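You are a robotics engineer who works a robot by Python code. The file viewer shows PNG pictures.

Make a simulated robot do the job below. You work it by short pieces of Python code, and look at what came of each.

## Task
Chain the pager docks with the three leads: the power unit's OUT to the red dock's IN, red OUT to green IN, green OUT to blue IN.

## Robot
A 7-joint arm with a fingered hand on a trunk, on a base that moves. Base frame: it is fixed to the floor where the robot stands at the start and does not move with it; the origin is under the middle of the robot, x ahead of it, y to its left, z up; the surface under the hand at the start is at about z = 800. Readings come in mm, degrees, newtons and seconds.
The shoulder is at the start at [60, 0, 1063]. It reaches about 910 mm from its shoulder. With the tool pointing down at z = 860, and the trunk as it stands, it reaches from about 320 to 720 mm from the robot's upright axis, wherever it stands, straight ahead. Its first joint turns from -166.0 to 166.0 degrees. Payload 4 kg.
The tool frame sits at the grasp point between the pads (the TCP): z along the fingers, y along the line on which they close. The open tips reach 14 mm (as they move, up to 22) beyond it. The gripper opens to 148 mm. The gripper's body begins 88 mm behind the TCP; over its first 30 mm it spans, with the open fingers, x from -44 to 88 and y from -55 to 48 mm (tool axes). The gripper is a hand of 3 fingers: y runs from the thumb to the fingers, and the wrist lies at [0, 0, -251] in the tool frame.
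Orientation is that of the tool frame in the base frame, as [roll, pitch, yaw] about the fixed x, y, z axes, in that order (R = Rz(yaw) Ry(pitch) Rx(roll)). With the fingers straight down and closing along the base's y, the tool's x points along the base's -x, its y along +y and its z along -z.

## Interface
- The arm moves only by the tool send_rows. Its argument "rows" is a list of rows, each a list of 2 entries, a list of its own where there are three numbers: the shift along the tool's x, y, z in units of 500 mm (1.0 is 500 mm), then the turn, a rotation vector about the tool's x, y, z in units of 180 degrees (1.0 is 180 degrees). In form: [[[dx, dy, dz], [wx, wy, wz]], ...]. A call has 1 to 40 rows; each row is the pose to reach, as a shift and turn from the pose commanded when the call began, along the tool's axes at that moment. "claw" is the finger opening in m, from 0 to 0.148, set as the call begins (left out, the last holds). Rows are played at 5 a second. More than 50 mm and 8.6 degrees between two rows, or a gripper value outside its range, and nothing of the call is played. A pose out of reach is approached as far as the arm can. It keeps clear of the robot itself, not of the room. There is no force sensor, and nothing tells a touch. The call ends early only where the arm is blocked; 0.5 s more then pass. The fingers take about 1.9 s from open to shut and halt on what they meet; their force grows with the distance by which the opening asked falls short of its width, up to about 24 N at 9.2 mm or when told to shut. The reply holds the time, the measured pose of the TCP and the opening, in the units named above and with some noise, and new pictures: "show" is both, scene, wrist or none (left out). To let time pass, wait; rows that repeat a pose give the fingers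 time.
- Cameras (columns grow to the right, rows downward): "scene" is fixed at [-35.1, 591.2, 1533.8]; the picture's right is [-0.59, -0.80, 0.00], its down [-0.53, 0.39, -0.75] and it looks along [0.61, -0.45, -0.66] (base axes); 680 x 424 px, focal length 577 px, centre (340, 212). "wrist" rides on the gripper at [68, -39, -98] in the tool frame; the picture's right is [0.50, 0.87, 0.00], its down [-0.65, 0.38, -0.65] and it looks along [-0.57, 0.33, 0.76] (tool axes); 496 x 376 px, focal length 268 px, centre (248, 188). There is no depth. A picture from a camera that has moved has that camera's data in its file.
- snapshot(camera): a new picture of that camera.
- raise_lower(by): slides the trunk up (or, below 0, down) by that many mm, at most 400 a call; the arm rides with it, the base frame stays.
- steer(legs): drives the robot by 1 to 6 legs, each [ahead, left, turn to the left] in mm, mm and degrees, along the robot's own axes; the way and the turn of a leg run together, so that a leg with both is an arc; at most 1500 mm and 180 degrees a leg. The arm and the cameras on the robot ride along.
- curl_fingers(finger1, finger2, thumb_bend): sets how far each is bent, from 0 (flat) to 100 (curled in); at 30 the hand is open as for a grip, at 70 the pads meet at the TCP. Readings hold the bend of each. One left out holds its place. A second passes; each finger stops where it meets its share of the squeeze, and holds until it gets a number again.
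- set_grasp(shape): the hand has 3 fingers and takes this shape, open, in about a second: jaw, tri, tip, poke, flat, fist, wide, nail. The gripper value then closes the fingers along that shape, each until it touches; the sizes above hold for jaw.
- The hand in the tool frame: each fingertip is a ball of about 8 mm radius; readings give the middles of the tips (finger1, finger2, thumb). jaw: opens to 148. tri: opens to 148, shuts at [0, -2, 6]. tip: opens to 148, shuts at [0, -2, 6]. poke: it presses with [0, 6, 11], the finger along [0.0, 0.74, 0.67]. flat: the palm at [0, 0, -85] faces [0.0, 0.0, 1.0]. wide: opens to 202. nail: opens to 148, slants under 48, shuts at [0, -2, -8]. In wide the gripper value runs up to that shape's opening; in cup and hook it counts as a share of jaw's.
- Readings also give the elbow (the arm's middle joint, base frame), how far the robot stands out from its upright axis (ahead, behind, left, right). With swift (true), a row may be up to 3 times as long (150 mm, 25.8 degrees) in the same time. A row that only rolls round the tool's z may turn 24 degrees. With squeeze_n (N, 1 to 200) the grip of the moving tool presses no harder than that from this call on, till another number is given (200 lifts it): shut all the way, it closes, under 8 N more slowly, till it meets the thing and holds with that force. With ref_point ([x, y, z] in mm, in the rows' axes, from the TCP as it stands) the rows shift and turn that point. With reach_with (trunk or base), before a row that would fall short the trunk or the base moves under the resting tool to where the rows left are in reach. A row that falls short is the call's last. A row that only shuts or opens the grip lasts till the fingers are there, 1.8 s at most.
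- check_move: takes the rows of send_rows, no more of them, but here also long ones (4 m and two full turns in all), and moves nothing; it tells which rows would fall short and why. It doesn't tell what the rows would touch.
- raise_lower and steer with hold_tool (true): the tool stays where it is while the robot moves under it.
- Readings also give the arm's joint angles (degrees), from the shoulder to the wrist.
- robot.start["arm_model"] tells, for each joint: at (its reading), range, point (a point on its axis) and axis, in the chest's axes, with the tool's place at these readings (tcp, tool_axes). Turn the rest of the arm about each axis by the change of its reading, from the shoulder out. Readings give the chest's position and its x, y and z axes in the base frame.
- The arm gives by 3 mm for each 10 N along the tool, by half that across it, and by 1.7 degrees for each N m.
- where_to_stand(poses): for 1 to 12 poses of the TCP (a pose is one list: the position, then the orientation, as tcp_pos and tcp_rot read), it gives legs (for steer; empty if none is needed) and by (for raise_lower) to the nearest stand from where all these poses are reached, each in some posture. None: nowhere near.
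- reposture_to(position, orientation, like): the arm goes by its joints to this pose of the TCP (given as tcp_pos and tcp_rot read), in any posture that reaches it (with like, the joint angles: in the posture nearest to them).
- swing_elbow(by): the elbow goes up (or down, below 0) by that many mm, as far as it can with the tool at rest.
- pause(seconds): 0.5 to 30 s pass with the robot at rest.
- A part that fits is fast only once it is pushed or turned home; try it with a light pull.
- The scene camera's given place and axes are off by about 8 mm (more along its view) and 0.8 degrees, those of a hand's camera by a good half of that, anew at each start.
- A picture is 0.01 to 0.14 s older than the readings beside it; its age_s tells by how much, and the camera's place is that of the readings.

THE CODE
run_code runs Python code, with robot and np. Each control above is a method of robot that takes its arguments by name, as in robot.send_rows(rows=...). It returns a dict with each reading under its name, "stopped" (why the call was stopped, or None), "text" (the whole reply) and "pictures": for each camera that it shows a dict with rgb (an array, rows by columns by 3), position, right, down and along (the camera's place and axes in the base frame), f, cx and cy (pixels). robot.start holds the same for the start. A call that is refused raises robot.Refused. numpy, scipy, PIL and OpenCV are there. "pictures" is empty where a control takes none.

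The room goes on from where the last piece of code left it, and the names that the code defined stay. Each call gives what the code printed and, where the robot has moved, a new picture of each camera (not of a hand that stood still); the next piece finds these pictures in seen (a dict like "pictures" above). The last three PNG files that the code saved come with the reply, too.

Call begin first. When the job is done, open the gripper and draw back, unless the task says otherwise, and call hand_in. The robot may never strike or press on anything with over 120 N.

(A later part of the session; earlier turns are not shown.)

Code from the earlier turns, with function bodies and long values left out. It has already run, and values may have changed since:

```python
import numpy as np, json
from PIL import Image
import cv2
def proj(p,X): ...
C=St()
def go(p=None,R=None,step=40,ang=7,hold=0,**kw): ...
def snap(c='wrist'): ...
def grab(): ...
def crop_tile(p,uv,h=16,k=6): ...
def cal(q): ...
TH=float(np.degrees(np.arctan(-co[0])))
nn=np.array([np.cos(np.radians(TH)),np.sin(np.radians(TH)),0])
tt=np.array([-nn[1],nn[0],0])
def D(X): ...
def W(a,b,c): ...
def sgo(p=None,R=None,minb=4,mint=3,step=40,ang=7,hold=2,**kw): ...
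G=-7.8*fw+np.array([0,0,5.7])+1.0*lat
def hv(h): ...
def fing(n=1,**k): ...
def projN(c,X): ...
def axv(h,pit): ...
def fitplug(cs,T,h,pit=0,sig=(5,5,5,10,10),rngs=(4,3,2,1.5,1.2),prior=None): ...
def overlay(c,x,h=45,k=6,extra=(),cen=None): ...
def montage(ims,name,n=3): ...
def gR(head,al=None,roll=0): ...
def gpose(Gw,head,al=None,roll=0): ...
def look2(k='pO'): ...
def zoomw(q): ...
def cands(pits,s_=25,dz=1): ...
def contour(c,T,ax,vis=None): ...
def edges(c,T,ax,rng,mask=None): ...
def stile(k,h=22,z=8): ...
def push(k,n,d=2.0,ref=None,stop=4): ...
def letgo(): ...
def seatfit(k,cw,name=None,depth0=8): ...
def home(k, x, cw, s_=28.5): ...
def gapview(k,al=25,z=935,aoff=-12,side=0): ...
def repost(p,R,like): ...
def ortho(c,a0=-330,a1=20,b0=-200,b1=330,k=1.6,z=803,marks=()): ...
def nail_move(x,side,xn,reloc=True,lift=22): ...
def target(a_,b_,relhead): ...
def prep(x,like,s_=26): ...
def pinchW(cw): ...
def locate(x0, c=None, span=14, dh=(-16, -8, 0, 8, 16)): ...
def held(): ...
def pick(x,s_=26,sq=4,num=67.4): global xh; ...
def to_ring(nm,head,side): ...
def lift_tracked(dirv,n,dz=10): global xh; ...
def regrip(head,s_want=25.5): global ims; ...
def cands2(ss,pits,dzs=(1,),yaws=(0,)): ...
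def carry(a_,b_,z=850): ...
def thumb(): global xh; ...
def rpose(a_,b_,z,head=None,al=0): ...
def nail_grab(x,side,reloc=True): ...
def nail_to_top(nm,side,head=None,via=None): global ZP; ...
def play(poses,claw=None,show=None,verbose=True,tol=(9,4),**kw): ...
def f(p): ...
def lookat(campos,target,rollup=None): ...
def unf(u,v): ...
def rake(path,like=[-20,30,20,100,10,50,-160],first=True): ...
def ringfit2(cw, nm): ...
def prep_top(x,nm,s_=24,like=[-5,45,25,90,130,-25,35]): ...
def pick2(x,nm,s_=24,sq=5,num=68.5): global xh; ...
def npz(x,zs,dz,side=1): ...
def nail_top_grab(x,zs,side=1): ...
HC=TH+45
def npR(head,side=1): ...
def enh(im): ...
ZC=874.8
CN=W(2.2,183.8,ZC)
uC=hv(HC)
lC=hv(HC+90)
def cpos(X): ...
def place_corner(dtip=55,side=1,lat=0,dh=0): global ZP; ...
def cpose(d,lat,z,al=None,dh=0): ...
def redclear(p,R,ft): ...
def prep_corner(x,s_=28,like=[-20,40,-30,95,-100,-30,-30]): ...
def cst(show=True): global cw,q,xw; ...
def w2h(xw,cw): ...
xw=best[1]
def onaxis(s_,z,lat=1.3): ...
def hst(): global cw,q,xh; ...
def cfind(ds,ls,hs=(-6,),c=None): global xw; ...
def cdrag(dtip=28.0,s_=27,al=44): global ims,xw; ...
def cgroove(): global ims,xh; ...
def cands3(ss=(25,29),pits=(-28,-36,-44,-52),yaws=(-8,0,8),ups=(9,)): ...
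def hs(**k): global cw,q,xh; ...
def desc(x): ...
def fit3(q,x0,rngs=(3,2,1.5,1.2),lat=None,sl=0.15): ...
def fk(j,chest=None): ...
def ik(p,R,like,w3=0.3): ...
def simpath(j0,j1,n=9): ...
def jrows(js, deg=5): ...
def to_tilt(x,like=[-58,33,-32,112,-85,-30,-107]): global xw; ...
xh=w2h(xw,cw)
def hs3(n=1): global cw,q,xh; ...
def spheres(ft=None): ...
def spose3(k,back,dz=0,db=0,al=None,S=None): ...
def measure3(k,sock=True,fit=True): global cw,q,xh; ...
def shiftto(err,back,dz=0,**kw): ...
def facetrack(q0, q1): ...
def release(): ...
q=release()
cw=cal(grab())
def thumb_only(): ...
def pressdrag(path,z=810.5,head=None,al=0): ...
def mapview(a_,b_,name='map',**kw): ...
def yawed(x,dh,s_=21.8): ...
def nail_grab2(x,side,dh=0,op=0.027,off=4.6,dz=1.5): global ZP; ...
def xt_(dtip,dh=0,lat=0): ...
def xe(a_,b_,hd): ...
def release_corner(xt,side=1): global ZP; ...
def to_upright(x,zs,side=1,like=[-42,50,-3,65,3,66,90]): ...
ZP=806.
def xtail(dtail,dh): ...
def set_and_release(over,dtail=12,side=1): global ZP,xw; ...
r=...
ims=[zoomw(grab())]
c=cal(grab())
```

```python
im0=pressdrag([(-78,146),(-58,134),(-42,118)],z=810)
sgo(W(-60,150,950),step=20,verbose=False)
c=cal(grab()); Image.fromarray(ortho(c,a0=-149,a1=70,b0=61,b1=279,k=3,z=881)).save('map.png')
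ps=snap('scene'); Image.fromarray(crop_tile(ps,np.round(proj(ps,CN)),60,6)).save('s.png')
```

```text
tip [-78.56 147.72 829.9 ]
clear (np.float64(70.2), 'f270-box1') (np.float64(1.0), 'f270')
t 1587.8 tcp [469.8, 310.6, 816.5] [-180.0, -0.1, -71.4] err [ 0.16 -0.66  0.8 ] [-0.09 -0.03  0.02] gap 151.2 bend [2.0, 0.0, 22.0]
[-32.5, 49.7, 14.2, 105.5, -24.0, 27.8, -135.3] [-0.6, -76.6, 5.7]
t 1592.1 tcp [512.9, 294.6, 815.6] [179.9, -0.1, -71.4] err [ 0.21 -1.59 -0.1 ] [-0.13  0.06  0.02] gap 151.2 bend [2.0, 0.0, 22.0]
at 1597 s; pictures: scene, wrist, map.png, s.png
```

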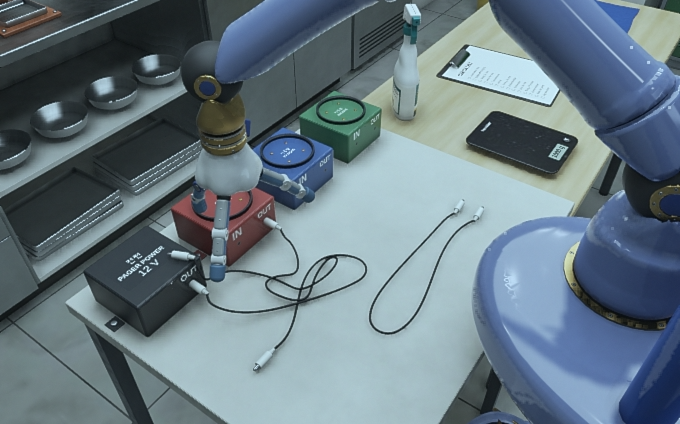

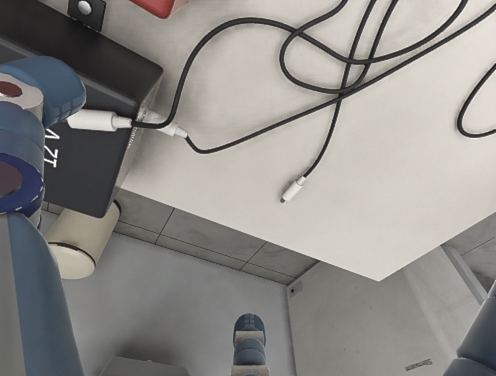

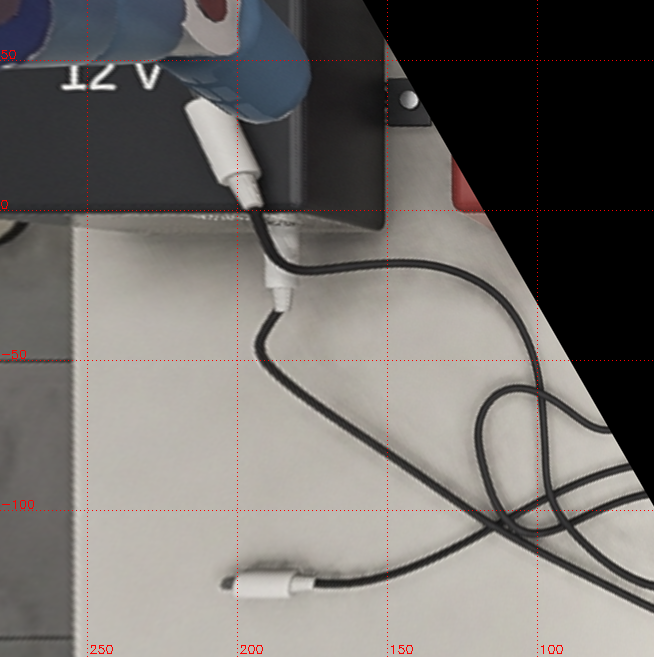

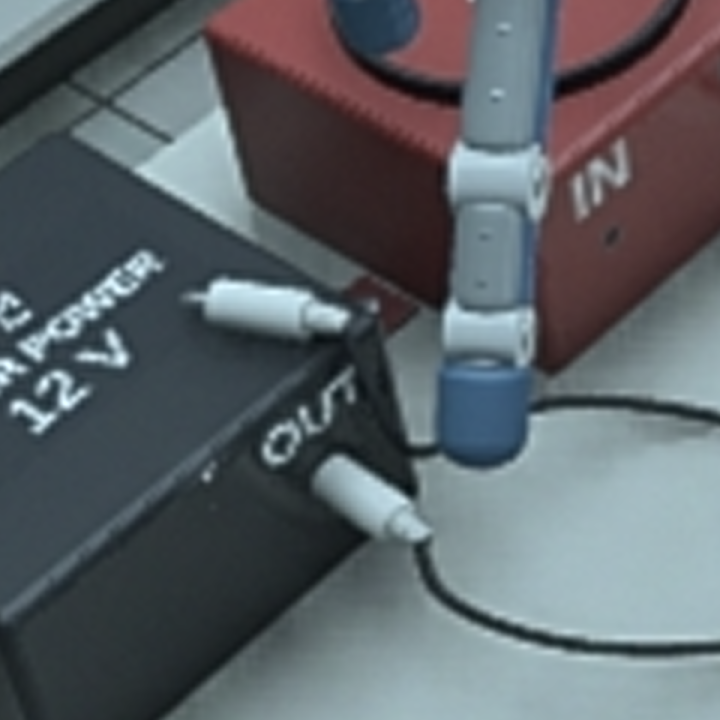

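```python
T=W(42.5,215,ZC+6); x=np.array([*T,TH+27,0])
def to_tilt(x,like=[-58,33,-32,112,-85,-30,-107],up=True):
    global xw
    Gw=x[:3]-hv(x[3])*27; Gw[2]=ZC+8; hd=HC+np.clip(x[3]-HC,-10,6)
    if up: sgo(C.p+[0,0,45],verbose=False,hold=0,minb=0); sgo(C.p-uC*60+[0,0,50],verbose=False,hold=0)
    robot.set_grasp(shape='jaw'); go(claw=0.021,hold=3,verbose=False,squeeze_n=200)
    repost(*gpose(Gw-uC*40+[0,0,115],hd,44),like)
    fing(2,thumb_bend=45,finger1=63.3,finger2=63.3)
    sgo(*gpose(Gw+[0,0,55],hd,44),verbose=False,hold=0); r=sgo(*gpose(Gw+[0,0,17],hd,44),minb=-2,step=12); print(r['joint angles'],r['elbow'])
    T=cpos(x[:3]); c=cfind((T[0]-3,T[0]+2),(T[1]-5,T[1],T[1]+4),(x[3]-HC-8,x[3]-HC+3))
    return overlay(c,xw,h=70,k=5,extra=[CN,CN+nn*20,CN+tt*20])
sgo(C.p+[0,0,50],verbose=False); im=to_tilt(x,up=False); Image.fromarray(im).save('m.png')
```

```text
t 1603.8 tcp [597.6, 386.1, 1007.3] [-136.0, -0.1, -36.3] err [-0.98 -0.15 -0.02] [-0.06 -0.08  0.12] gap 20.1 bend [64.0, 64.0, 65.0]
[-57.3, 32.9, -27.7, 112.0, -73.7, -25.4, -112.0] [270.5, 167.6, 1412.0] None
fingers [63.0, 63.0, 45.0] [[18.1, 9.7, 5.7], [-18.0, 9.6, 6.6], [-0.2, -53.9, 7.1]] 52.1
clear (np.float64(13.9), 'f150-box0') (np.float64(88.9), 'f150')
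t 1608.2 tcp [618.0, 422.4, 909.3] [-136.1, 0.0, -36.4] err [ 1.62  0.33 -0.02] [-0.08  0.06  0.02] gap 52.1 bend [63.0, 63.0, 45.0]
[-57.8, 50.4, -26.8, 103.0, -55.4, -29.5, -123.4] [309.6, 229.7, 1337.4]
score 86 [49.63 -8.62  6.  ] -20.15981972217638
at 1609 s; pictures: scene, wrist, m.png
```

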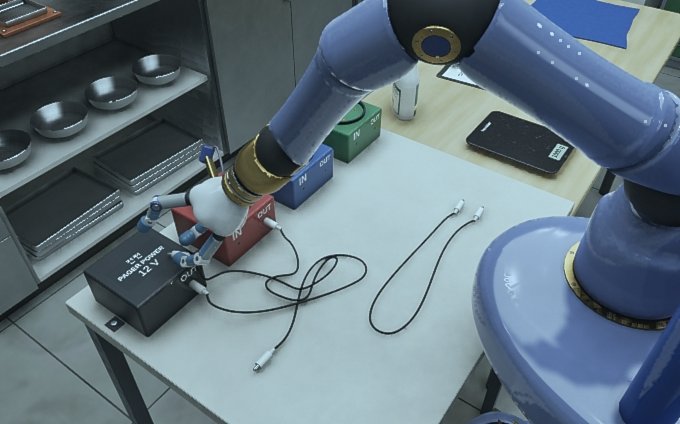

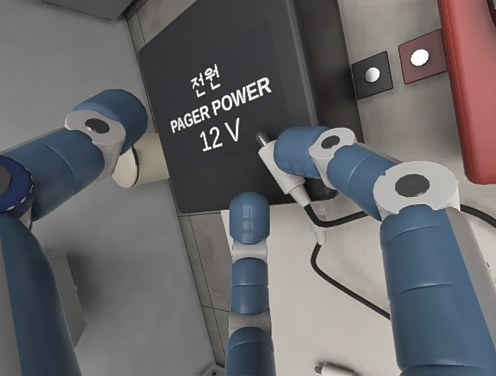

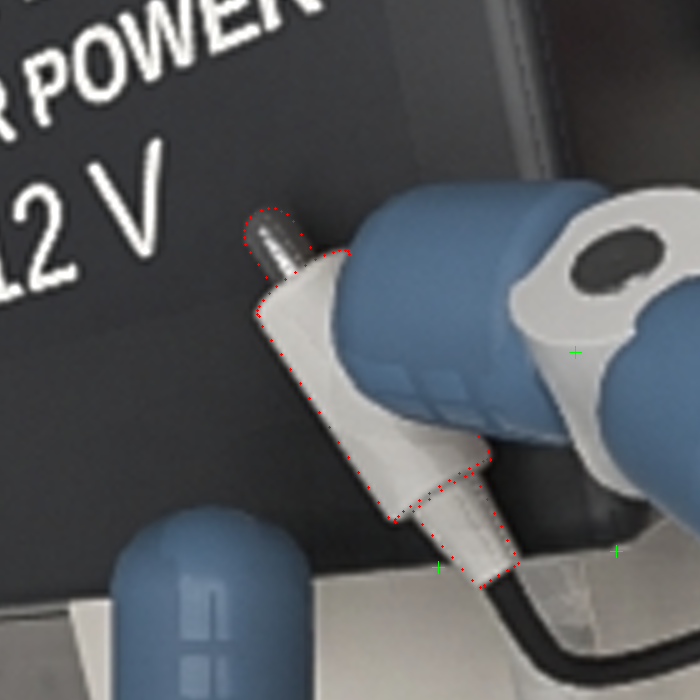

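```python
def cdrag(dtip=28.0,s_=27,al=44,cross=0.):
    global xw,ims
    ims=[]; hd=HC+np.clip(xw[3]-HC,-12,6)
    fing(2,finger1=63.3,finger2=63.3,thumb_bend=57)
    Gw=xw[:3]-hv(xw[3])*s_+hv(xw[3]+90)*0.4; Gw[2]=ZC
    go(*gpose(Gw+[0,0,15],hd,al),step=4,hold=1,verbose=False); s1,off=cst()
    Gw=Gw-hv(xw[3]+90)*np.clip(off@hv(xw[3]+90)-1.4,-1.5,1.5)*.7
    fing(1,finger1=64.6,finger2=64.6)
    go(*gpose(Gw+[0,0,9.8],hd,al),step=2,hold=1,verbose=False,squeeze_n=4)
    fing(1,finger1=66,finger2=66); fing(1,finger1=67.8,finger2=67.8); s1,off=cst()
    for it in range(5):
        T=cpos(xw[:3]); k_=np.tan(np.radians(xw[3]-HC)); dd=dtip-T[0]
        lat0=T[1]-k_*dtip-cross
        if abs(dd)<0.8 and abs(lat0)<1.3: break
        f_=min(1,9/max(abs(dd),1)); mv=(uC*dd-lC*lat0)*f_
        hd2=hd+np.clip(HC-4-hd,-3,3); Gc=C.p+C.R@G
        go(*gpose(Gc+mv,hd2,al),step=2,hold=1,verbose=False); xw[:3]+=mv*.9; hd=hd2; s1,off=cst()
        if s1>33 or abs(off@hv(xw[3]+90)-1.4)>3.5: print('not following'); return False
    print('cmd G',cpos(C.p+C.R@G)); return True
if cdrag(dtip=28.5,cross=0.8):
    fing(1,thumb_bend=62); fing(1,thumb_bend=65); fing(1,finger1=65,finger2=65); go(hold=3,verbose=False); cst()
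montage(ims,'m',4)
```

```text
fingers [63.0, 63.0, 56.0] [[18.1, 9.7, 5.7], [-18.0, 9.6, 6.6], [-0.1, -33.8, 5.5]] 33.2
tip [49.26 -8.01  6.56] dh,pit [-19.65  -0.5 ] | G [24.38  2.91 15.13] s 27.2 G-axis lat,z [1.92 8.34] | [[18.1, 9.7, 5.7], [-18.0, 9.6, 6.6], [-0.1, -33.8, 5.5]] 1.14
fingers [64.0, 64.0, 56.0] [[16.0, 9.2, 5.8], [-17.1, 9.5, 6.6], [-0.1, -33.8, 5.5]] 31.9
fingers [66.0, 66.0, 56.0] [[14.3, 8.0, 5.8], [-13.9, 7.7, 5.9], [-0.1, -33.8, 5.5]] 29.3
fingers [67.0, 67.0, 56.0] [[11.9, 6.3, 5.9], [-12.3, 7.3, 6.0], [-0.1, -33.8, 5.5]] 27.6
tip [50.87 -8.12  6.61] dh,pit [-17.55   0.08] | G [25.34  2.05 10.39] s 27.4 G-axis lat,z [2.   3.82] | [[11.9, 6.3, 5.9], [-12.3, 7.3, 6.0], [-0.1, -33.8, 5.5]] 1.17
tip [41.74 -7.11  6.63] dh,pit [-14.4   -0.52] | G [15.41  1.51 10.8 ] s 27.7 G-axis lat,z [1.8  3.92] | [[12.0, 5.8, 6.0], [-12.3, 7.3, 6.0], [-0.1, -33.8, 5.5]] 1.15
tip [33.18 -5.15  6.65] dh,pit [-10.59  -0.58] | G [ 6.36  1.73 10.68] s 27.7 G-axis lat,z [1.83 3.75] | [[12.0, 5.8, 6.0], [-12.3, 7.3, 6.0], [-0.1, -33.8, 5.5]] 1.02
tip [28.1  -3.13  6.66] dh,pit [-7.36 -0.57] | G [ 0.84  2.62 10.05] s 27.8 G-axis lat,z [2.22 3.12] | [[12.0, 5.8, 6.0], [-11.7, 5.2, 5.7], [-0.1, -33.8, 5.5]] 0.86
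cmd G [1.62 1.71 9.8 ]
fingers [66.0, 67.0, 60.0] [[12.6, 8.2, 7.2], [-12.5, 6.8, 6.6], [-0.4, -28.9, 6.8]] 24.6
fingers [67.0, 66.0, 64.0] [[12.6, 7.3, 6.2], [-12.5, 6.8, 6.6], [-0.2, -19.7, 6.1]] 14.3
fingers [65.0, 65.0, 65.0] [[13.9, 8.2, 6.0], [-15.1, 7.9, 5.9], [0.4, -18.9, 5.8]] 14.7
tip [29.1  -7.36  5.31] dh,pit [-17.35  -1.46] | G [ 0.79  2.59 10.29] s 30.1 G-axis lat,z [1.06 4.21] | [[15.4, 9.8, 5.4], [-15.1, 7.9, 5.9], [0.4, -18.9, 5.8]] 1.11
at 1625 s; pictures: scene, wrist, m.png
```

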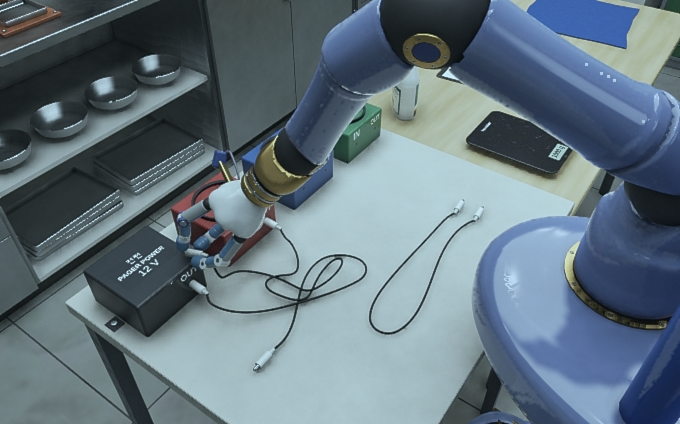

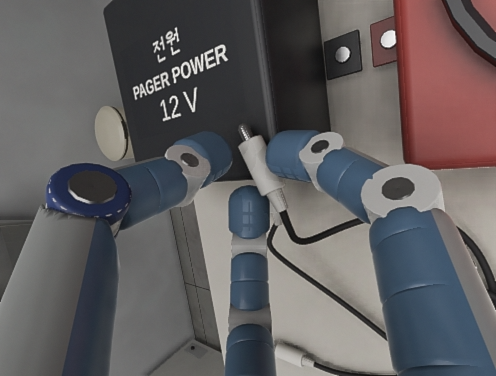

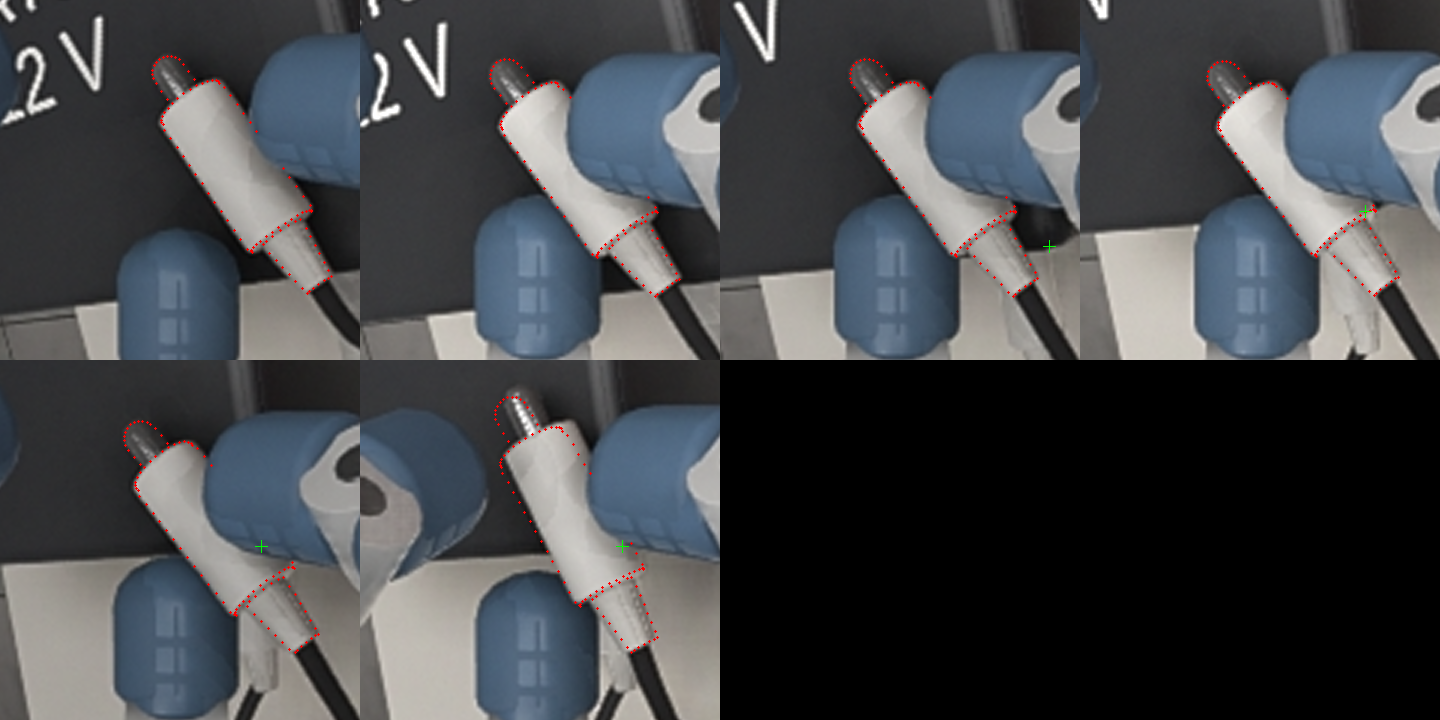

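```python
ims=[]; c=cfind((28,30),(-8,-10,-12),(-20,-25),c=cw); ims.append(overlay(c,xw,h=60,k=3,extra=[CN],cen=(250,175)))
def axinfo():
    u=hv(xw[3]); v=hv(xw[3]+90); d=CN-xw[:3]; return -d@u,-d@v   # corner's s along the plug; axis offset to the left of the corner
print(axinfo())
hd=xw[3]+3
go(*gpose(onaxis(28,9.3,.4),hd,44),step=1.5,ang=2,hold=1,verbose=False); cst(); print(axinfo())
fing(1,finger1=66.3,finger2=66.3); fing(1,finger1=67.8,finger2=67.8); cst(); se,ol=axinfo(); print(se,ol)
mv=-hv(xw[3])*(se-26.8)+hv(xw[3]+90)*(1.8-ol); go(C.p+mv,step=1.5,hold=1,verbose=False); xw[:3]+=mv; cst(); print(axinfo())
fing(1,finger1=65,finger2=65); go(hold=3,verbose=False); cst(); print(axinfo())
montage(ims,'m',3)
```

```text
score 87 [ 28.01 -10.8    5.99] -24.7216607377388
(np.float64(29.959915378970745), np.float64(1.9070986182553042))
tip [ 27.72 -14.24   6.65] dh,pit [-26.61  -2.79] | G [ 1.82  3.42 10.5 ] s 31.2 G-axis lat,z [4.18 2.33] | [[15.4, 9.8, 5.4], [-15.5, 8.6, 6.3], [0.4, -18.9, 5.8]] 0.96
(np.float64(31.164464990680127), np.float64(-0.31087491975476567))
fingers [66.0, 65.0, 65.0] [[14.0, 7.6, 6.6], [-15.5, 8.6, 6.3], [0.4, -18.9, 5.8]] 13.9
fingers [67.0, 65.0, 65.0] [[12.9, 7.4, 5.9], [-15.5, 8.6, 6.3], [0.4, -18.9, 5.8]] 12.1
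tip [ 28.15 -12.68   7.38] dh,pit [-23.35  -5.93] | G [ 1.76  3.33 10.76] s 30.8 G-axis lat,z [4.24 0.2 ] | [[12.9, 7.4, 5.9], [-15.5, 8.6, 6.3], [0.4, -18.9, 5.8]] 1.03
30.873268405963433 -0.4819496524738917
tip [ 28.41 -10.96   5.37] dh,pit [-29.9  -1.2] | G [-0.46  6.16  8.78] s 33.6 G-axis lat,z [0.45 2.7 ] | [[12.9, 7.4, 5.9], [-15.0, 7.8, 6.6], [0.4, -18.9, 5.8]] 1.23
(np.float64(30.098172187027625), np.float64(4.658117535222693))
fingers [65.0, 65.0, 65.0] [[14.5, 7.8, 5.5], [-15.4, 9.1, 6.4], [0.4, -18.9, 5.8]] 14.7
tip [ 28.63 -13.08   5.74] dh,pit [-33.77  -0.41] | G [-0.43  6.11  8.68] s 34.9 G-axis lat,z [-0.2   2.68] | [[14.6, 9.6, 5.3], [-14.9, 9.9, 6.4], [0.4, -18.9, 5.8]] 0.66
(np.float64(31.072892800033188), np.float64(5.043706614784109))
at 1633 s; pictures: scene, wrist, m.png
```

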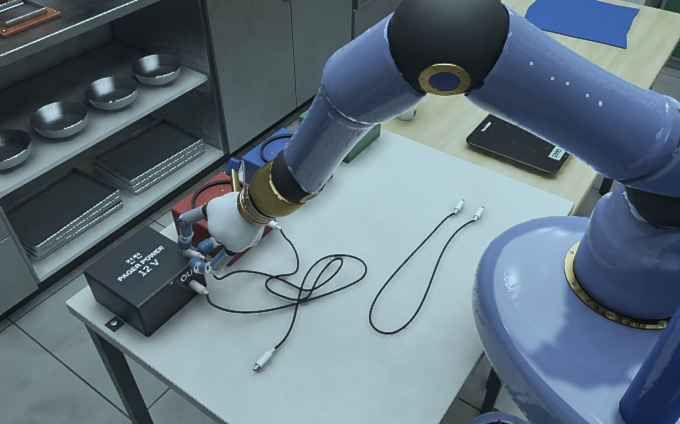

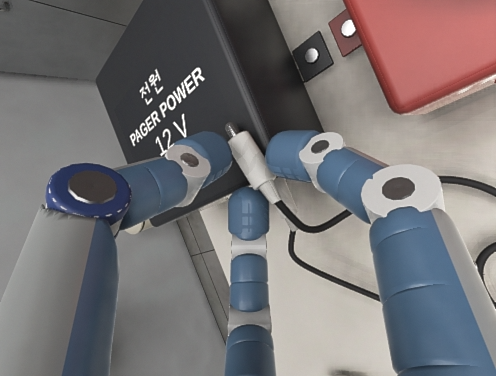

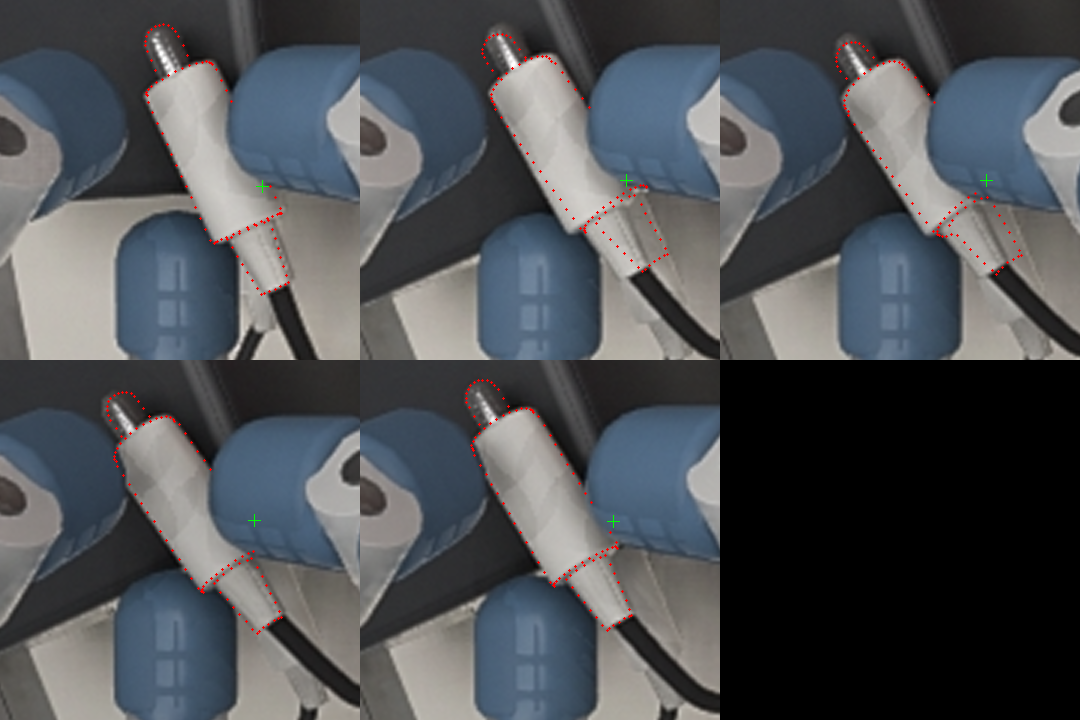

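```python
AE=2.2
def einfo():
    T=D(xw[:3]); return (T[0]-AE)/np.cos(np.radians(xw[3]-TH)),T[1],xw[3]-TH
def est():
    global xw,cw,q
    q=grab(); cw=cal(q); best=None
    for dh in (0,-7,7):
        x0=yawed(xw,dh,27); x0[2]=ZC+6
        y,e=fitplug([cw],x0[:3],x0[3],0,sig=(4,4,.3,8,1.),rngs=(4,3,2,1.5,1.2))
        tgt,n2,w,vis,L=edges(cw,y[:3],axv(*y[3:]),1.2); res=((projN(cw,contour(cw,y[:3],axv(*y[3:]),vis)[0])-tgt)*n2).sum(1); sc=(w*np.exp(-res**2/0.5)*((L=='rear')*2+1)).sum()
        if best is None or sc>best[0]: best=(sc,y)
    xw=best[1]; Gm=cw['tp']+cw['tR']@G; ax=hv(xw[3]); s_=(xw[:3]-Gm)@ax; off=Gm-(xw[:3]-ax*s_)
    print('sc %.0f edge at s %.1f tip b %.1f head %.1f'%(best[0],*einfo()),'| G',np.round(D(Gm)-[AE,0,ZC],1),'s %.1f lat %.1f'%(s_,off@hv(xw[3]+90)),'cmdz %.1f'%((C.p+C.R@G)[2]-ZC),q['r']['fingertips'])
    ims.append(overlay(cw,xw,h=60,k=3,extra=[CN],cen=(250,175))); return s_,off@hv(xw[3]+90)
ims=[]; hd=xw[3]+2
go(C.p+[0,0,2.5],step=1.5,verbose=False); fing(1,finger1=64,finger2=64,thumb_bend=63); est()
go(*gpose(onaxis(22,11.5,.4),hd,46),step=2,ang=2,hold=1,verbose=False); s1,la=est()
go(*gpose(onaxis(22,10,.4),xw[3]+2,46),step=2,ang=2,hold=1,verbose=False,squeeze_n=4)
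fing(1,finger1=66,finger2=66); fing(1,finger1=67.8,finger2=67.8); s1,la=est()
montage(ims,'m',3)
```

```text
fingers [64.0, 64.0, 63.0] [[17.3, 9.9, 5.9], [-16.5, 9.7, 4.7], [0.0, -21.4, 5.1]] 19.9
sc 100 edge at s 31.0 tip b 195.8 head 11.3 | G [ -3.6 187.6  12.7] s 35.0 lat -1.5 cmdz 11.8 [[17.3, 9.9, 5.9], [-16.5, 9.7, 4.7], [0.0, -21.4, 5.1]]
sc 96 edge at s 31.3 tip b 195.1 head 11.2 | G [  9.1 192.6  11.9] s 21.6 lat 1.7 cmdz 11.5 [[17.3, 9.9, 5.9], [-16.5, 9.7, 4.7], [0.0, -21.4, 5.1]]
fingers [66.0, 66.0, 63.0] [[14.2, 7.8, 6.4], [-13.5, 8.9, 6.3], [0.0, -21.4, 5.1]] 17.3
fingers [67.0, 66.0, 63.0] [[11.4, 7.2, 5.7], [-12.6, 7.3, 7.0], [0.0, -21.4, 5.1]] 15.2
sc 90 edge at s 32.0 tip b 194.0 head 7.9 | G [  8.1 192.1  10.3] s 23.7 lat 1.4 cmdz 10.0 [[12.7, 7.2, 5.5], [-12.3, 6.8, 6.5], [0.0, -21.4, 5.1]]
at 1641 s; pictures: scene, wrist, m.png
```

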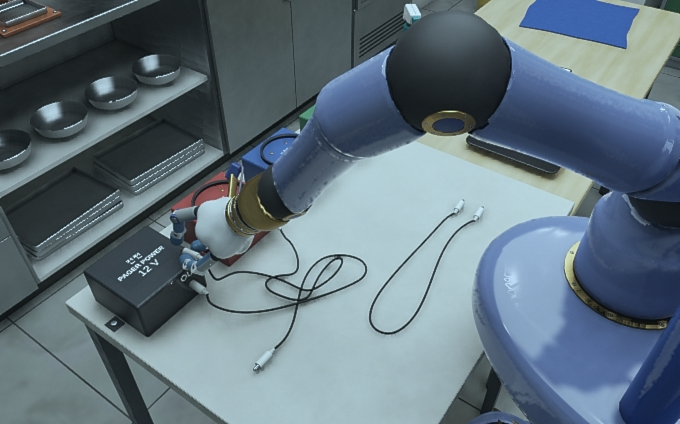

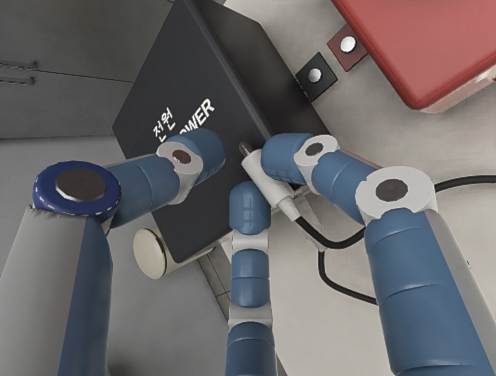

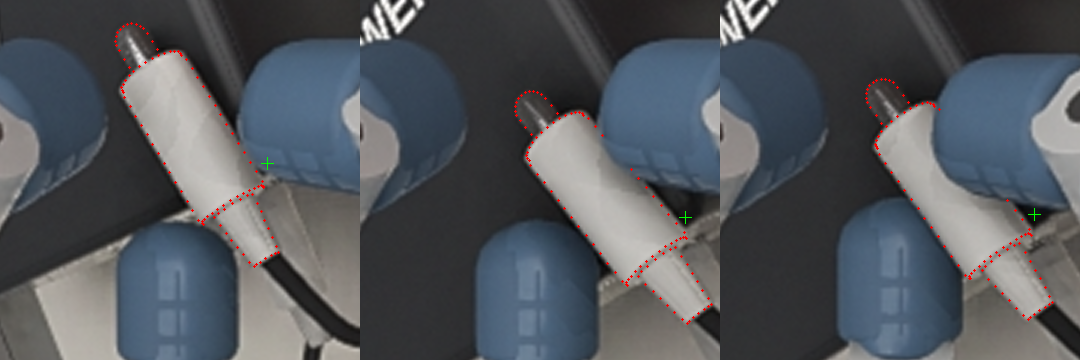

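```python
ims=[]; hd=xw[3]+2
se,tb,h_=einfo(); mv=-nn*(se-25)+tt*6; Gc=C.p+C.R@G
go(*gpose(Gc+mv,hd,50),step=2,ang=2,hold=1,verbose=False); xw[:3]+=mv*.9; est()
fing(1,thumb_bend=66)
for b in (68,69.3,70.5,71.5):
    r=fing(1,thumb_bend=b); q=grab(); lag=(cal(q)['tp']-C.p)[2]; print(b,round(lag,1))
    if b>69: est()
    if b>70 and lag>1.6: break
montage(ims,'m',4)
```

```text
sc 97 edge at s 26.3 tip b 198.6 head 7.1 | G [  2.5 198.   10.1] s 23.5 lat 2.3 cmdz 10.0 [[12.7, 7.2, 5.5], [-12.4, 8.0, 6.1], [0.0, -21.4, 5.1]]
fingers [67.0, 67.0, 66.0] [[12.2, 6.4, 6.5], [-12.3, 7.3, 6.3], [-0.4, -15.7, 6.1]] 10.8
fingers [67.0, 67.0, 68.0] [[12.2, 6.4, 6.5], [-13.3, 6.7, 5.9], [0.0, -12.2, 5.6]] 7.6
68 0.1
fingers [67.0, 67.0, 69.0] [[12.2, 6.4, 6.5], [-11.9, 6.4, 5.8], [-0.1, -9.8, 6.3]] 6.3
69.3 0.1
sc 82 edge at s 26.2 tip b 198.9 head 7.3 | G [  2.6 198.   10.1] s 23.4 lat 2.1 cmdz 10.0 [[12.2, 6.4, 6.5], [-11.9, 6.4, 5.8], [-0.1, -9.8, 6.3]]
fingers [67.0, 67.0, 70.0] [[12.2, 6.4, 6.5], [-13.3, 7.0, 6.2], [-0.1, -7.9, 5.6]] 4.1
70.5 0.1
sc 70 edge at s 26.1 tip b 200.6 head 9.9 | G [  2.6 198.   10.1] s 23.3 lat 1.4 cmdz 10.0 [[12.2, 6.4, 6.5], [-11.5, 6.8, 6.3], [-0.1, -7.9, 5.6]]
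fingers [67.0, 67.0, 71.0] [[11.6, 6.4, 6.1], [-11.2, 6.9, 6.1], [-0.2, -5.5, 5.5]] 2.8
71.5 0.1
sc 74 edge at s 26.6 tip b 199.7 head 9.4 | G [  2.6 198.   10.1] s 23.7 lat 2.2 cmdz 10.0 [[11.6, 6.4, 6.1], [-11.7, 6.6, 6.1], [-0.2, -5.5, 5.5]]
at 1649 s; pictures: scene, wrist, m.png
```

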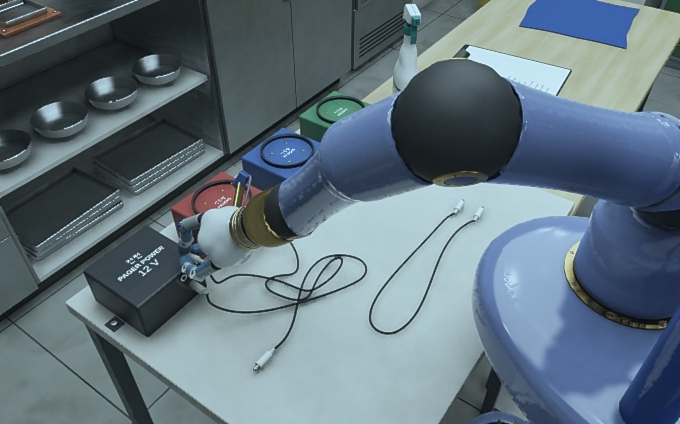

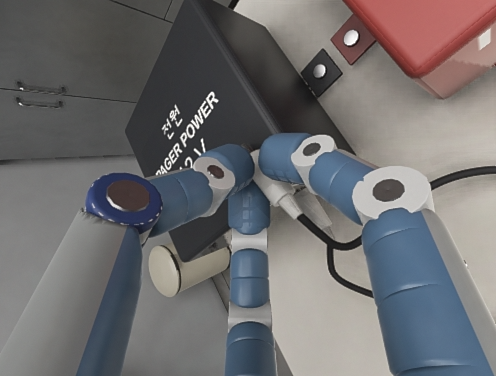

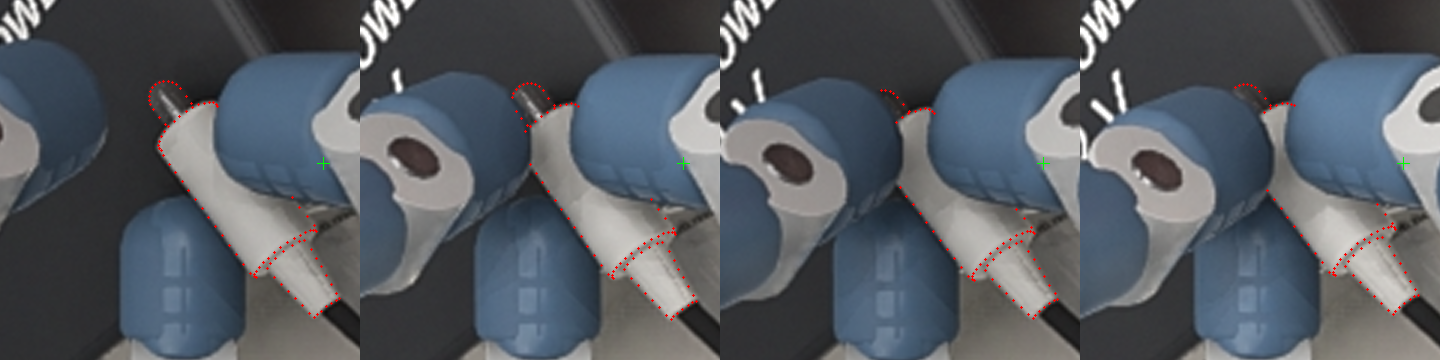

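```python
ims=[]
def lagz():
    q=grab(); return (cal(q)['tp']-C.p)[2],q['r']['fingertips'][2]
for b in (72.5,73.5):
    r=fing(1,thumb_bend=b); print(b,lagz())
fing(1,finger1=65.5,finger2=65.5); fing(1,finger1=63.5,finger2=63.5); est(); print(lagz())
montage(ims,'m',1)
```

```text
fingers [67.0, 67.0, 72.0] [[12.7, 6.6, 5.8], [-11.5, 7.4, 7.9], [0.0, -5.1, 4.1]] 2.4
72.5 (np.float64(0.3333720355665264), [0.0, -5.1, 4.1])
fingers [67.0, 67.0, 73.0] [[12.7, 6.6, 5.8], [-12.7, 6.2, 6.5], [0.0, -3.3, 3.0]] 1.1
73.5 (np.float64(0.3272634561436689), [0.0, -3.3, 3.0])
fingers [65.0, 65.0, 73.0] [[14.2, 7.9, 5.7], [-14.1, 7.9, 6.5], [0.0, -3.3, 3.0]] 3.0
fingers [64.0, 64.0, 73.0] [[17.4, 9.9, 5.9], [-17.1, 9.9, 6.6], [0.0, -3.3, 3.0]] 6.6
sc 91 edge at s 26.2 tip b 199.6 head 8.5 | G [  2.5 198.   10.2] s 23.4 lat 1.9 cmdz 10.0 [[18.0, 10.1, 6.5], [-18.3, 9.4, 5.9], [0.0, -3.3, 3.0]]
(np.float64(0.2335301529763001), [0.0, -3.3, 3.0])
at 1655 s; pictures: scene, wrist, m.png
```

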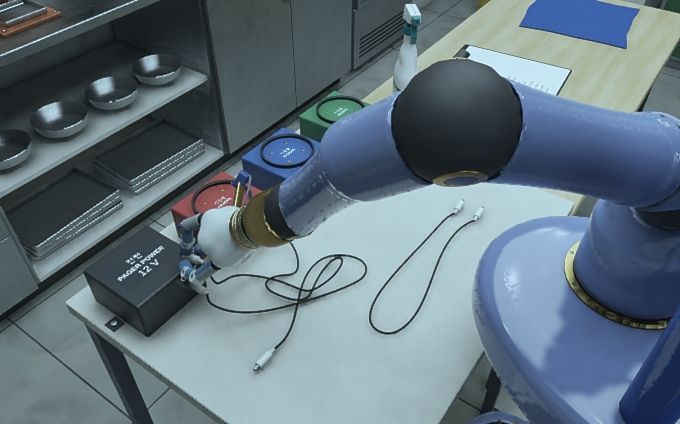

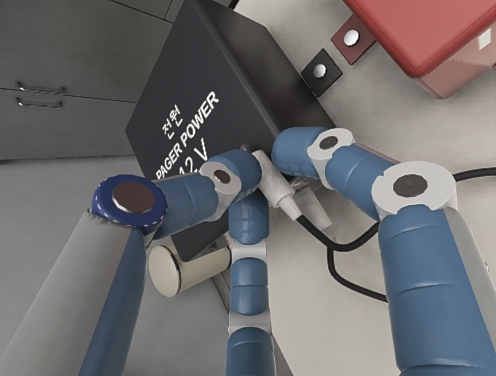

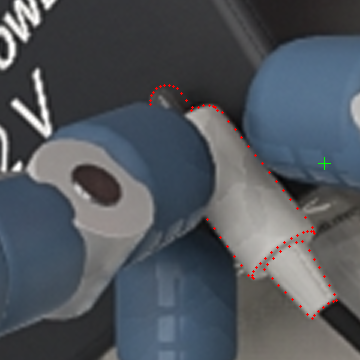

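```python
def thy(b): return -np.interp(b,[62,63,64,65,66,67,68,69,70],[23,21.3,19.6,17.8,15.8,13.7,12,10,8])
def tpose(Tw,hd,al,b):
    R=gR(hd,al); return np.array(Tw)-R@np.array([0,thy(b),5.8]),R
ims=[]; hd=xw[3]-2
fing(1,thumb_bend=69)
Tw=onaxis(13.5,21.5,0.6); Gc=C.p+C.R@G
go(*gpose(Gc+[0,0,3],hd,46),step=2,ang=3,verbose=False)
go(*tpose(Tw,hd,30,69),step=2,ang=3,hold=1,verbose=False,squeeze_n=4); est()
Tw[2]=ZC+16.8; go(*tpose(Tw,hd,30,69),step=1.5,hold=1,verbose=False); est(); print(lagz())
for i in range(2):
    Tw=Tw-hv(xw[3])*3.3; go(*tpose(Tw,hd,30,69),step=1.1,hold=1,verbose=False); xw[:3]-=hv(xw[3])*(1.2+1.8*i); est()
montage(ims,'m',4)
ps=snap('scene'); Image.fromarray(crop_tile(ps,np.round(proj(ps,CN)),50,7)).save('s.png'); print(C.last['joint angles'])
```

```text
fingers [63.0, 63.0, 69.0] [[18.0, 10.1, 6.5], [-18.3, 9.4, 5.9], [0.4, -9.7, 5.9]] 11.6
sc 77 edge at s 26.4 tip b 200.6 head 8.7 | G [ -2.4 197.1  13.7] s 28.7 lat 0.9 cmdz 12.7 [[18.0, 10.1, 6.5], [-17.9, 9.9, 5.8], [0.4, -9.7, 5.9]]
sc 59 edge at s 26.2 tip b 199.7 head 8.4 | G [ -3.1 196.7  10.3] s 29.2 lat 1.3 cmdz 8.0 [[18.0, 8.9, 4.8], [-17.9, 9.9, 5.8], [-0.7, -10.9, 5.7]]
(np.float64(2.7476319129427793), [-0.5, -9.1, 5.3])
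sc 66 edge at s 23.2 tip b 199.7 head 8.0 | G [ -5.9 197.5   8.9] s 28.9 lat 1.8 cmdz 8.0 [[17.9, 11.7, 6.0], [-17.9, 9.9, 5.8], [0.0, -9.4, 4.7]]
sc 65 edge at s 20.2 tip b 199.4 head 8.2 | G [-10.1 196.3   9.9] s 30.2 lat 1.2 cmdz 8.0 [[17.9, 11.7, 6.0], [-17.9, 9.9, 5.8], [-0.1, -10.2, 6.3]]
[-53.9, 47.6, -10.2, 97.2, -28.7, 8.8, -128.8]
at 1665 s; pictures: scene, wrist, m.png, s.png
```

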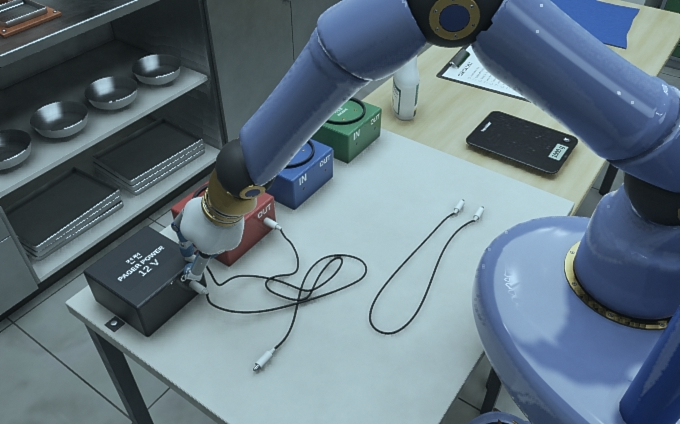

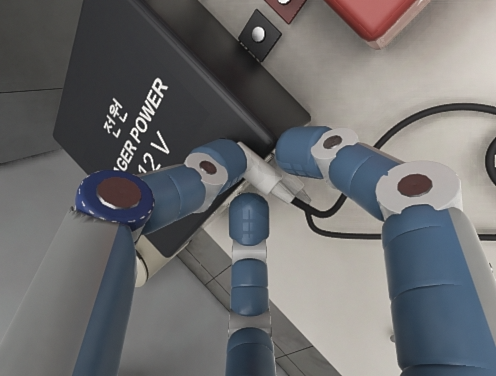

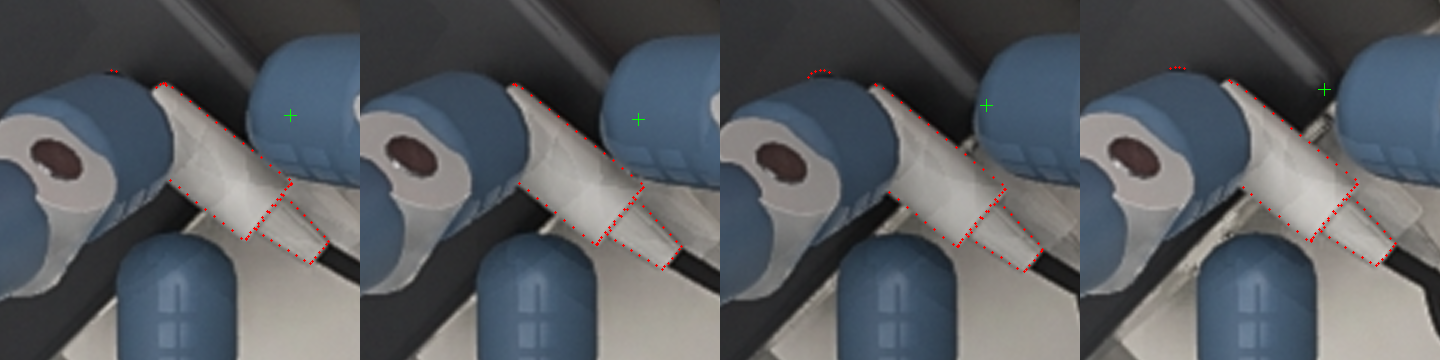

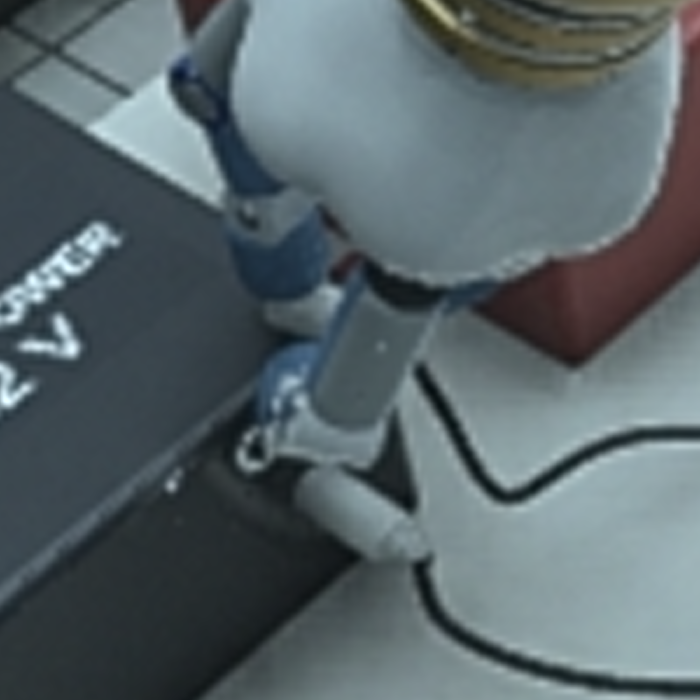

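```python
ims=[]
for i,(al,b) in enumerate(((35,68.3),(40,67.6),(45,66.8),(50,66))):
    Tw=Tw-hv(hd)*0.3
    go(*tpose(Tw,hd,al,b),step=1.2,ang=1.3,hold=1,verbose=False); fing(1,thumb_bend=b); s1,la=est(); print(C.last['joint angles'])
    if einfo()[0]<17.5 or abs(la-1.4)>3.5: break
montage(ims,'m',4)
```

```text
fingers [63.0, 63.0, 68.0] [[17.9, 11.7, 6.0], [-17.9, 9.9, 5.8], [-0.1, -12.1, 5.8]] 14.1
sc 66 edge at s 20.9 tip b 199.0 head 7.3 | G [-10.4 196.1   8. ] s 31.2 lat 1.1 cmdz 5.9 [[17.9, 11.7, 6.0], [-17.9, 9.9, 5.8], [-0.1, -12.1, 5.8]]
[-63.1, 49.0, -21.1, 101.4, -27.6, -0.2, -124.0]
fingers [63.0, 63.0, 67.0] [[17.9, 11.7, 6.0], [-17.9, 9.9, 5.8], [-0.5, -13.5, 5.1]] 15.8
sc 78 edge at s 20.3 tip b 199.3 head 7.7 | G [-11.3 196.1   5.2] s 31.6 lat 1.1 cmdz 3.7 [[17.9, 11.7, 6.0], [-17.9, 9.9, 5.8], [-0.9, -12.9, 6.5]]
[-72.8, 52.8, -32.2, 105.1, -22.7, -8.8, -121.7]
fingers [63.0, 63.0, 66.0] [[17.9, 11.7, 6.0], [-17.9, 9.9, 5.8], [-0.5, -14.8, 5.7]] 16.9
sc 77 edge at s 20.8 tip b 198.8 head 7.3 | G [-11.3 195.9   2.8] s 32.0 lat 1.2 cmdz 1.4 [[17.9, 11.7, 6.0], [-17.9, 9.9, 5.8], [0.2, -16.6, 5.9]]
[-79.9, 57.3, -39.7, 108.0, -16.4, -16.2, -121.1]
fingers [63.0, 63.0, 66.0] [[17.9, 11.7, 6.0], [-17.9, 9.9, 5.8], [0.6, -15.6, 5.3]] 17.1
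sc 91 edge at s 20.8 tip b 198.5 head 7.3 | G [-10.7 195.7   0.6] s 31.4 lat 1.2 cmdz -1.2 [[17.9, 11.7, 6.0], [-17.9, 9.9, 5.8], [-0.8, -15.8, 7.7]]
[-85.9, 62.9, -45.5, 110.3, -8.7, -22.9, -120.9]
at 1677 s; pictures: scene, wrist, m.png
```

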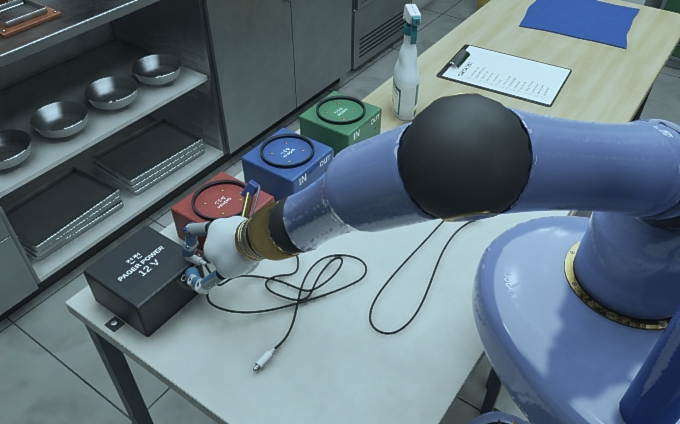

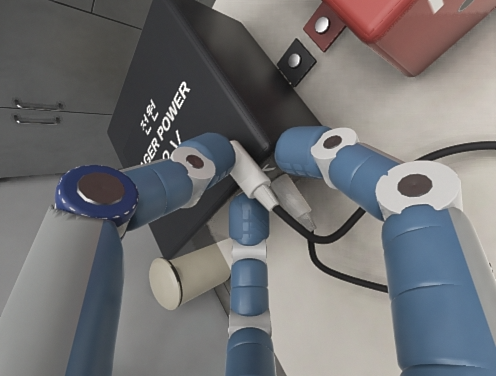

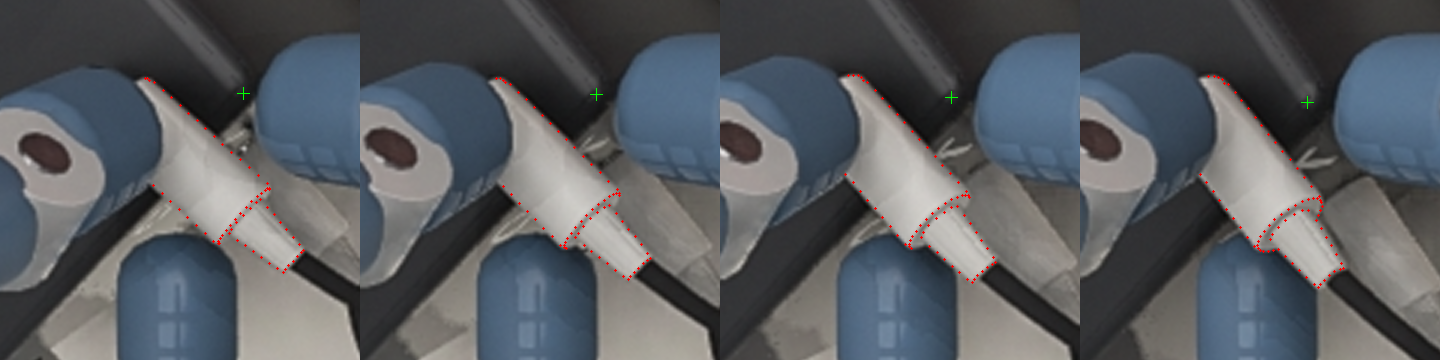

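```python
ims=[]
def groove_lift():
    global xh
    xh=w2h(xw,cw)
    for b in (65.5,66.5,67.4): fing(1,finger1=b,finger2=b)
    hs3(1)
    go(C.p+[0,0,2.5],step=1,hold=1,verbose=False,squeeze_n=3); fing(1,thumb_bend=66.3); hs3(2)
    go(C.p+[0,0,2.5],step=1,hold=1,verbose=False); fing(1,thumb_bend=67); fing(1,finger1=67.8,finger2=67.8); hs3(2)
    go(C.p+[0,0,6],step=1.5,hold=1,verbose=False); hs3(2)
    go(C.p+[0,0,6]+nn*4,step=2,hold=1,verbose=False); hs3(2)
groove_lift(); montage(ims,'m',3)
```

```text
fingers [65.0, 65.0, 67.0] [[14.6, 8.5, 5.9], [-15.8, 8.6, 6.1], [-0.8, -15.8, 7.7]] 14.3
fingers [65.0, 66.0, 66.0] [[13.7, 7.9, 6.1], [-13.4, 8.3, 6.1], [0.4, -15.7, 6.5]] 13.5
fingers [65.0, 66.0, 66.0] [[14.9, 8.2, 6.3], [-11.3, 6.8, 7.3], [0.4, -15.7, 6.5]] 12.8
score 95 s 31.8 lat -1.5 up 6.0 yaw 1.3 pitch -11.4 [[14.9, 8.2, 6.3], [-11.3, 6.8, 7.3], [0.4, -15.7, 6.5]]
fingers [64.0, 67.0, 66.0] [[14.7, 9.6, 6.4], [-10.4, 7.1, 6.2], [0.4, -15.7, 6.5]] 13.6
score 59 s 33.0 lat -1.6 up 1.4 yaw 4.5 pitch -9.5 [[14.7, 9.6, 6.4], [-10.4, 7.1, 6.2], [0.4, -14.9, 6.3]]
fingers [64.0, 68.0, 67.0] [[15.0, 9.1, 8.4], [-11.1, 5.4, 5.8], [-0.6, -13.6, 6.0]] 11.9
fingers [64.0, 67.0, 66.0] [[16.2, 8.7, 7.7], [-12.2, 5.9, 6.6], [-0.1, -13.7, 4.8]] 13.6
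score 70 s 33.0 lat -1.6 up -1.0 yaw 0.8 pitch -10.3 [[16.2, 8.7, 7.7], [-12.2, 5.9, 6.6], [0.2, -13.2, 5.9]]
score 47 s 30.8 lat -1.6 up -4.7 yaw 1.7 pitch -14.2 [[16.2, 8.7, 7.7], [-11.7, 6.4, 4.8], [0.2, -13.2, 5.9]]
score 46 s 28.9 lat -1.6 up -5.2 yaw 4.8 pitch -13.3 [[16.2, 8.7, 7.7], [-11.7, 6.4, 4.8], [0.2, -13.2, 5.9]]
at 1691 s; pictures: scene, wrist, m.png
```

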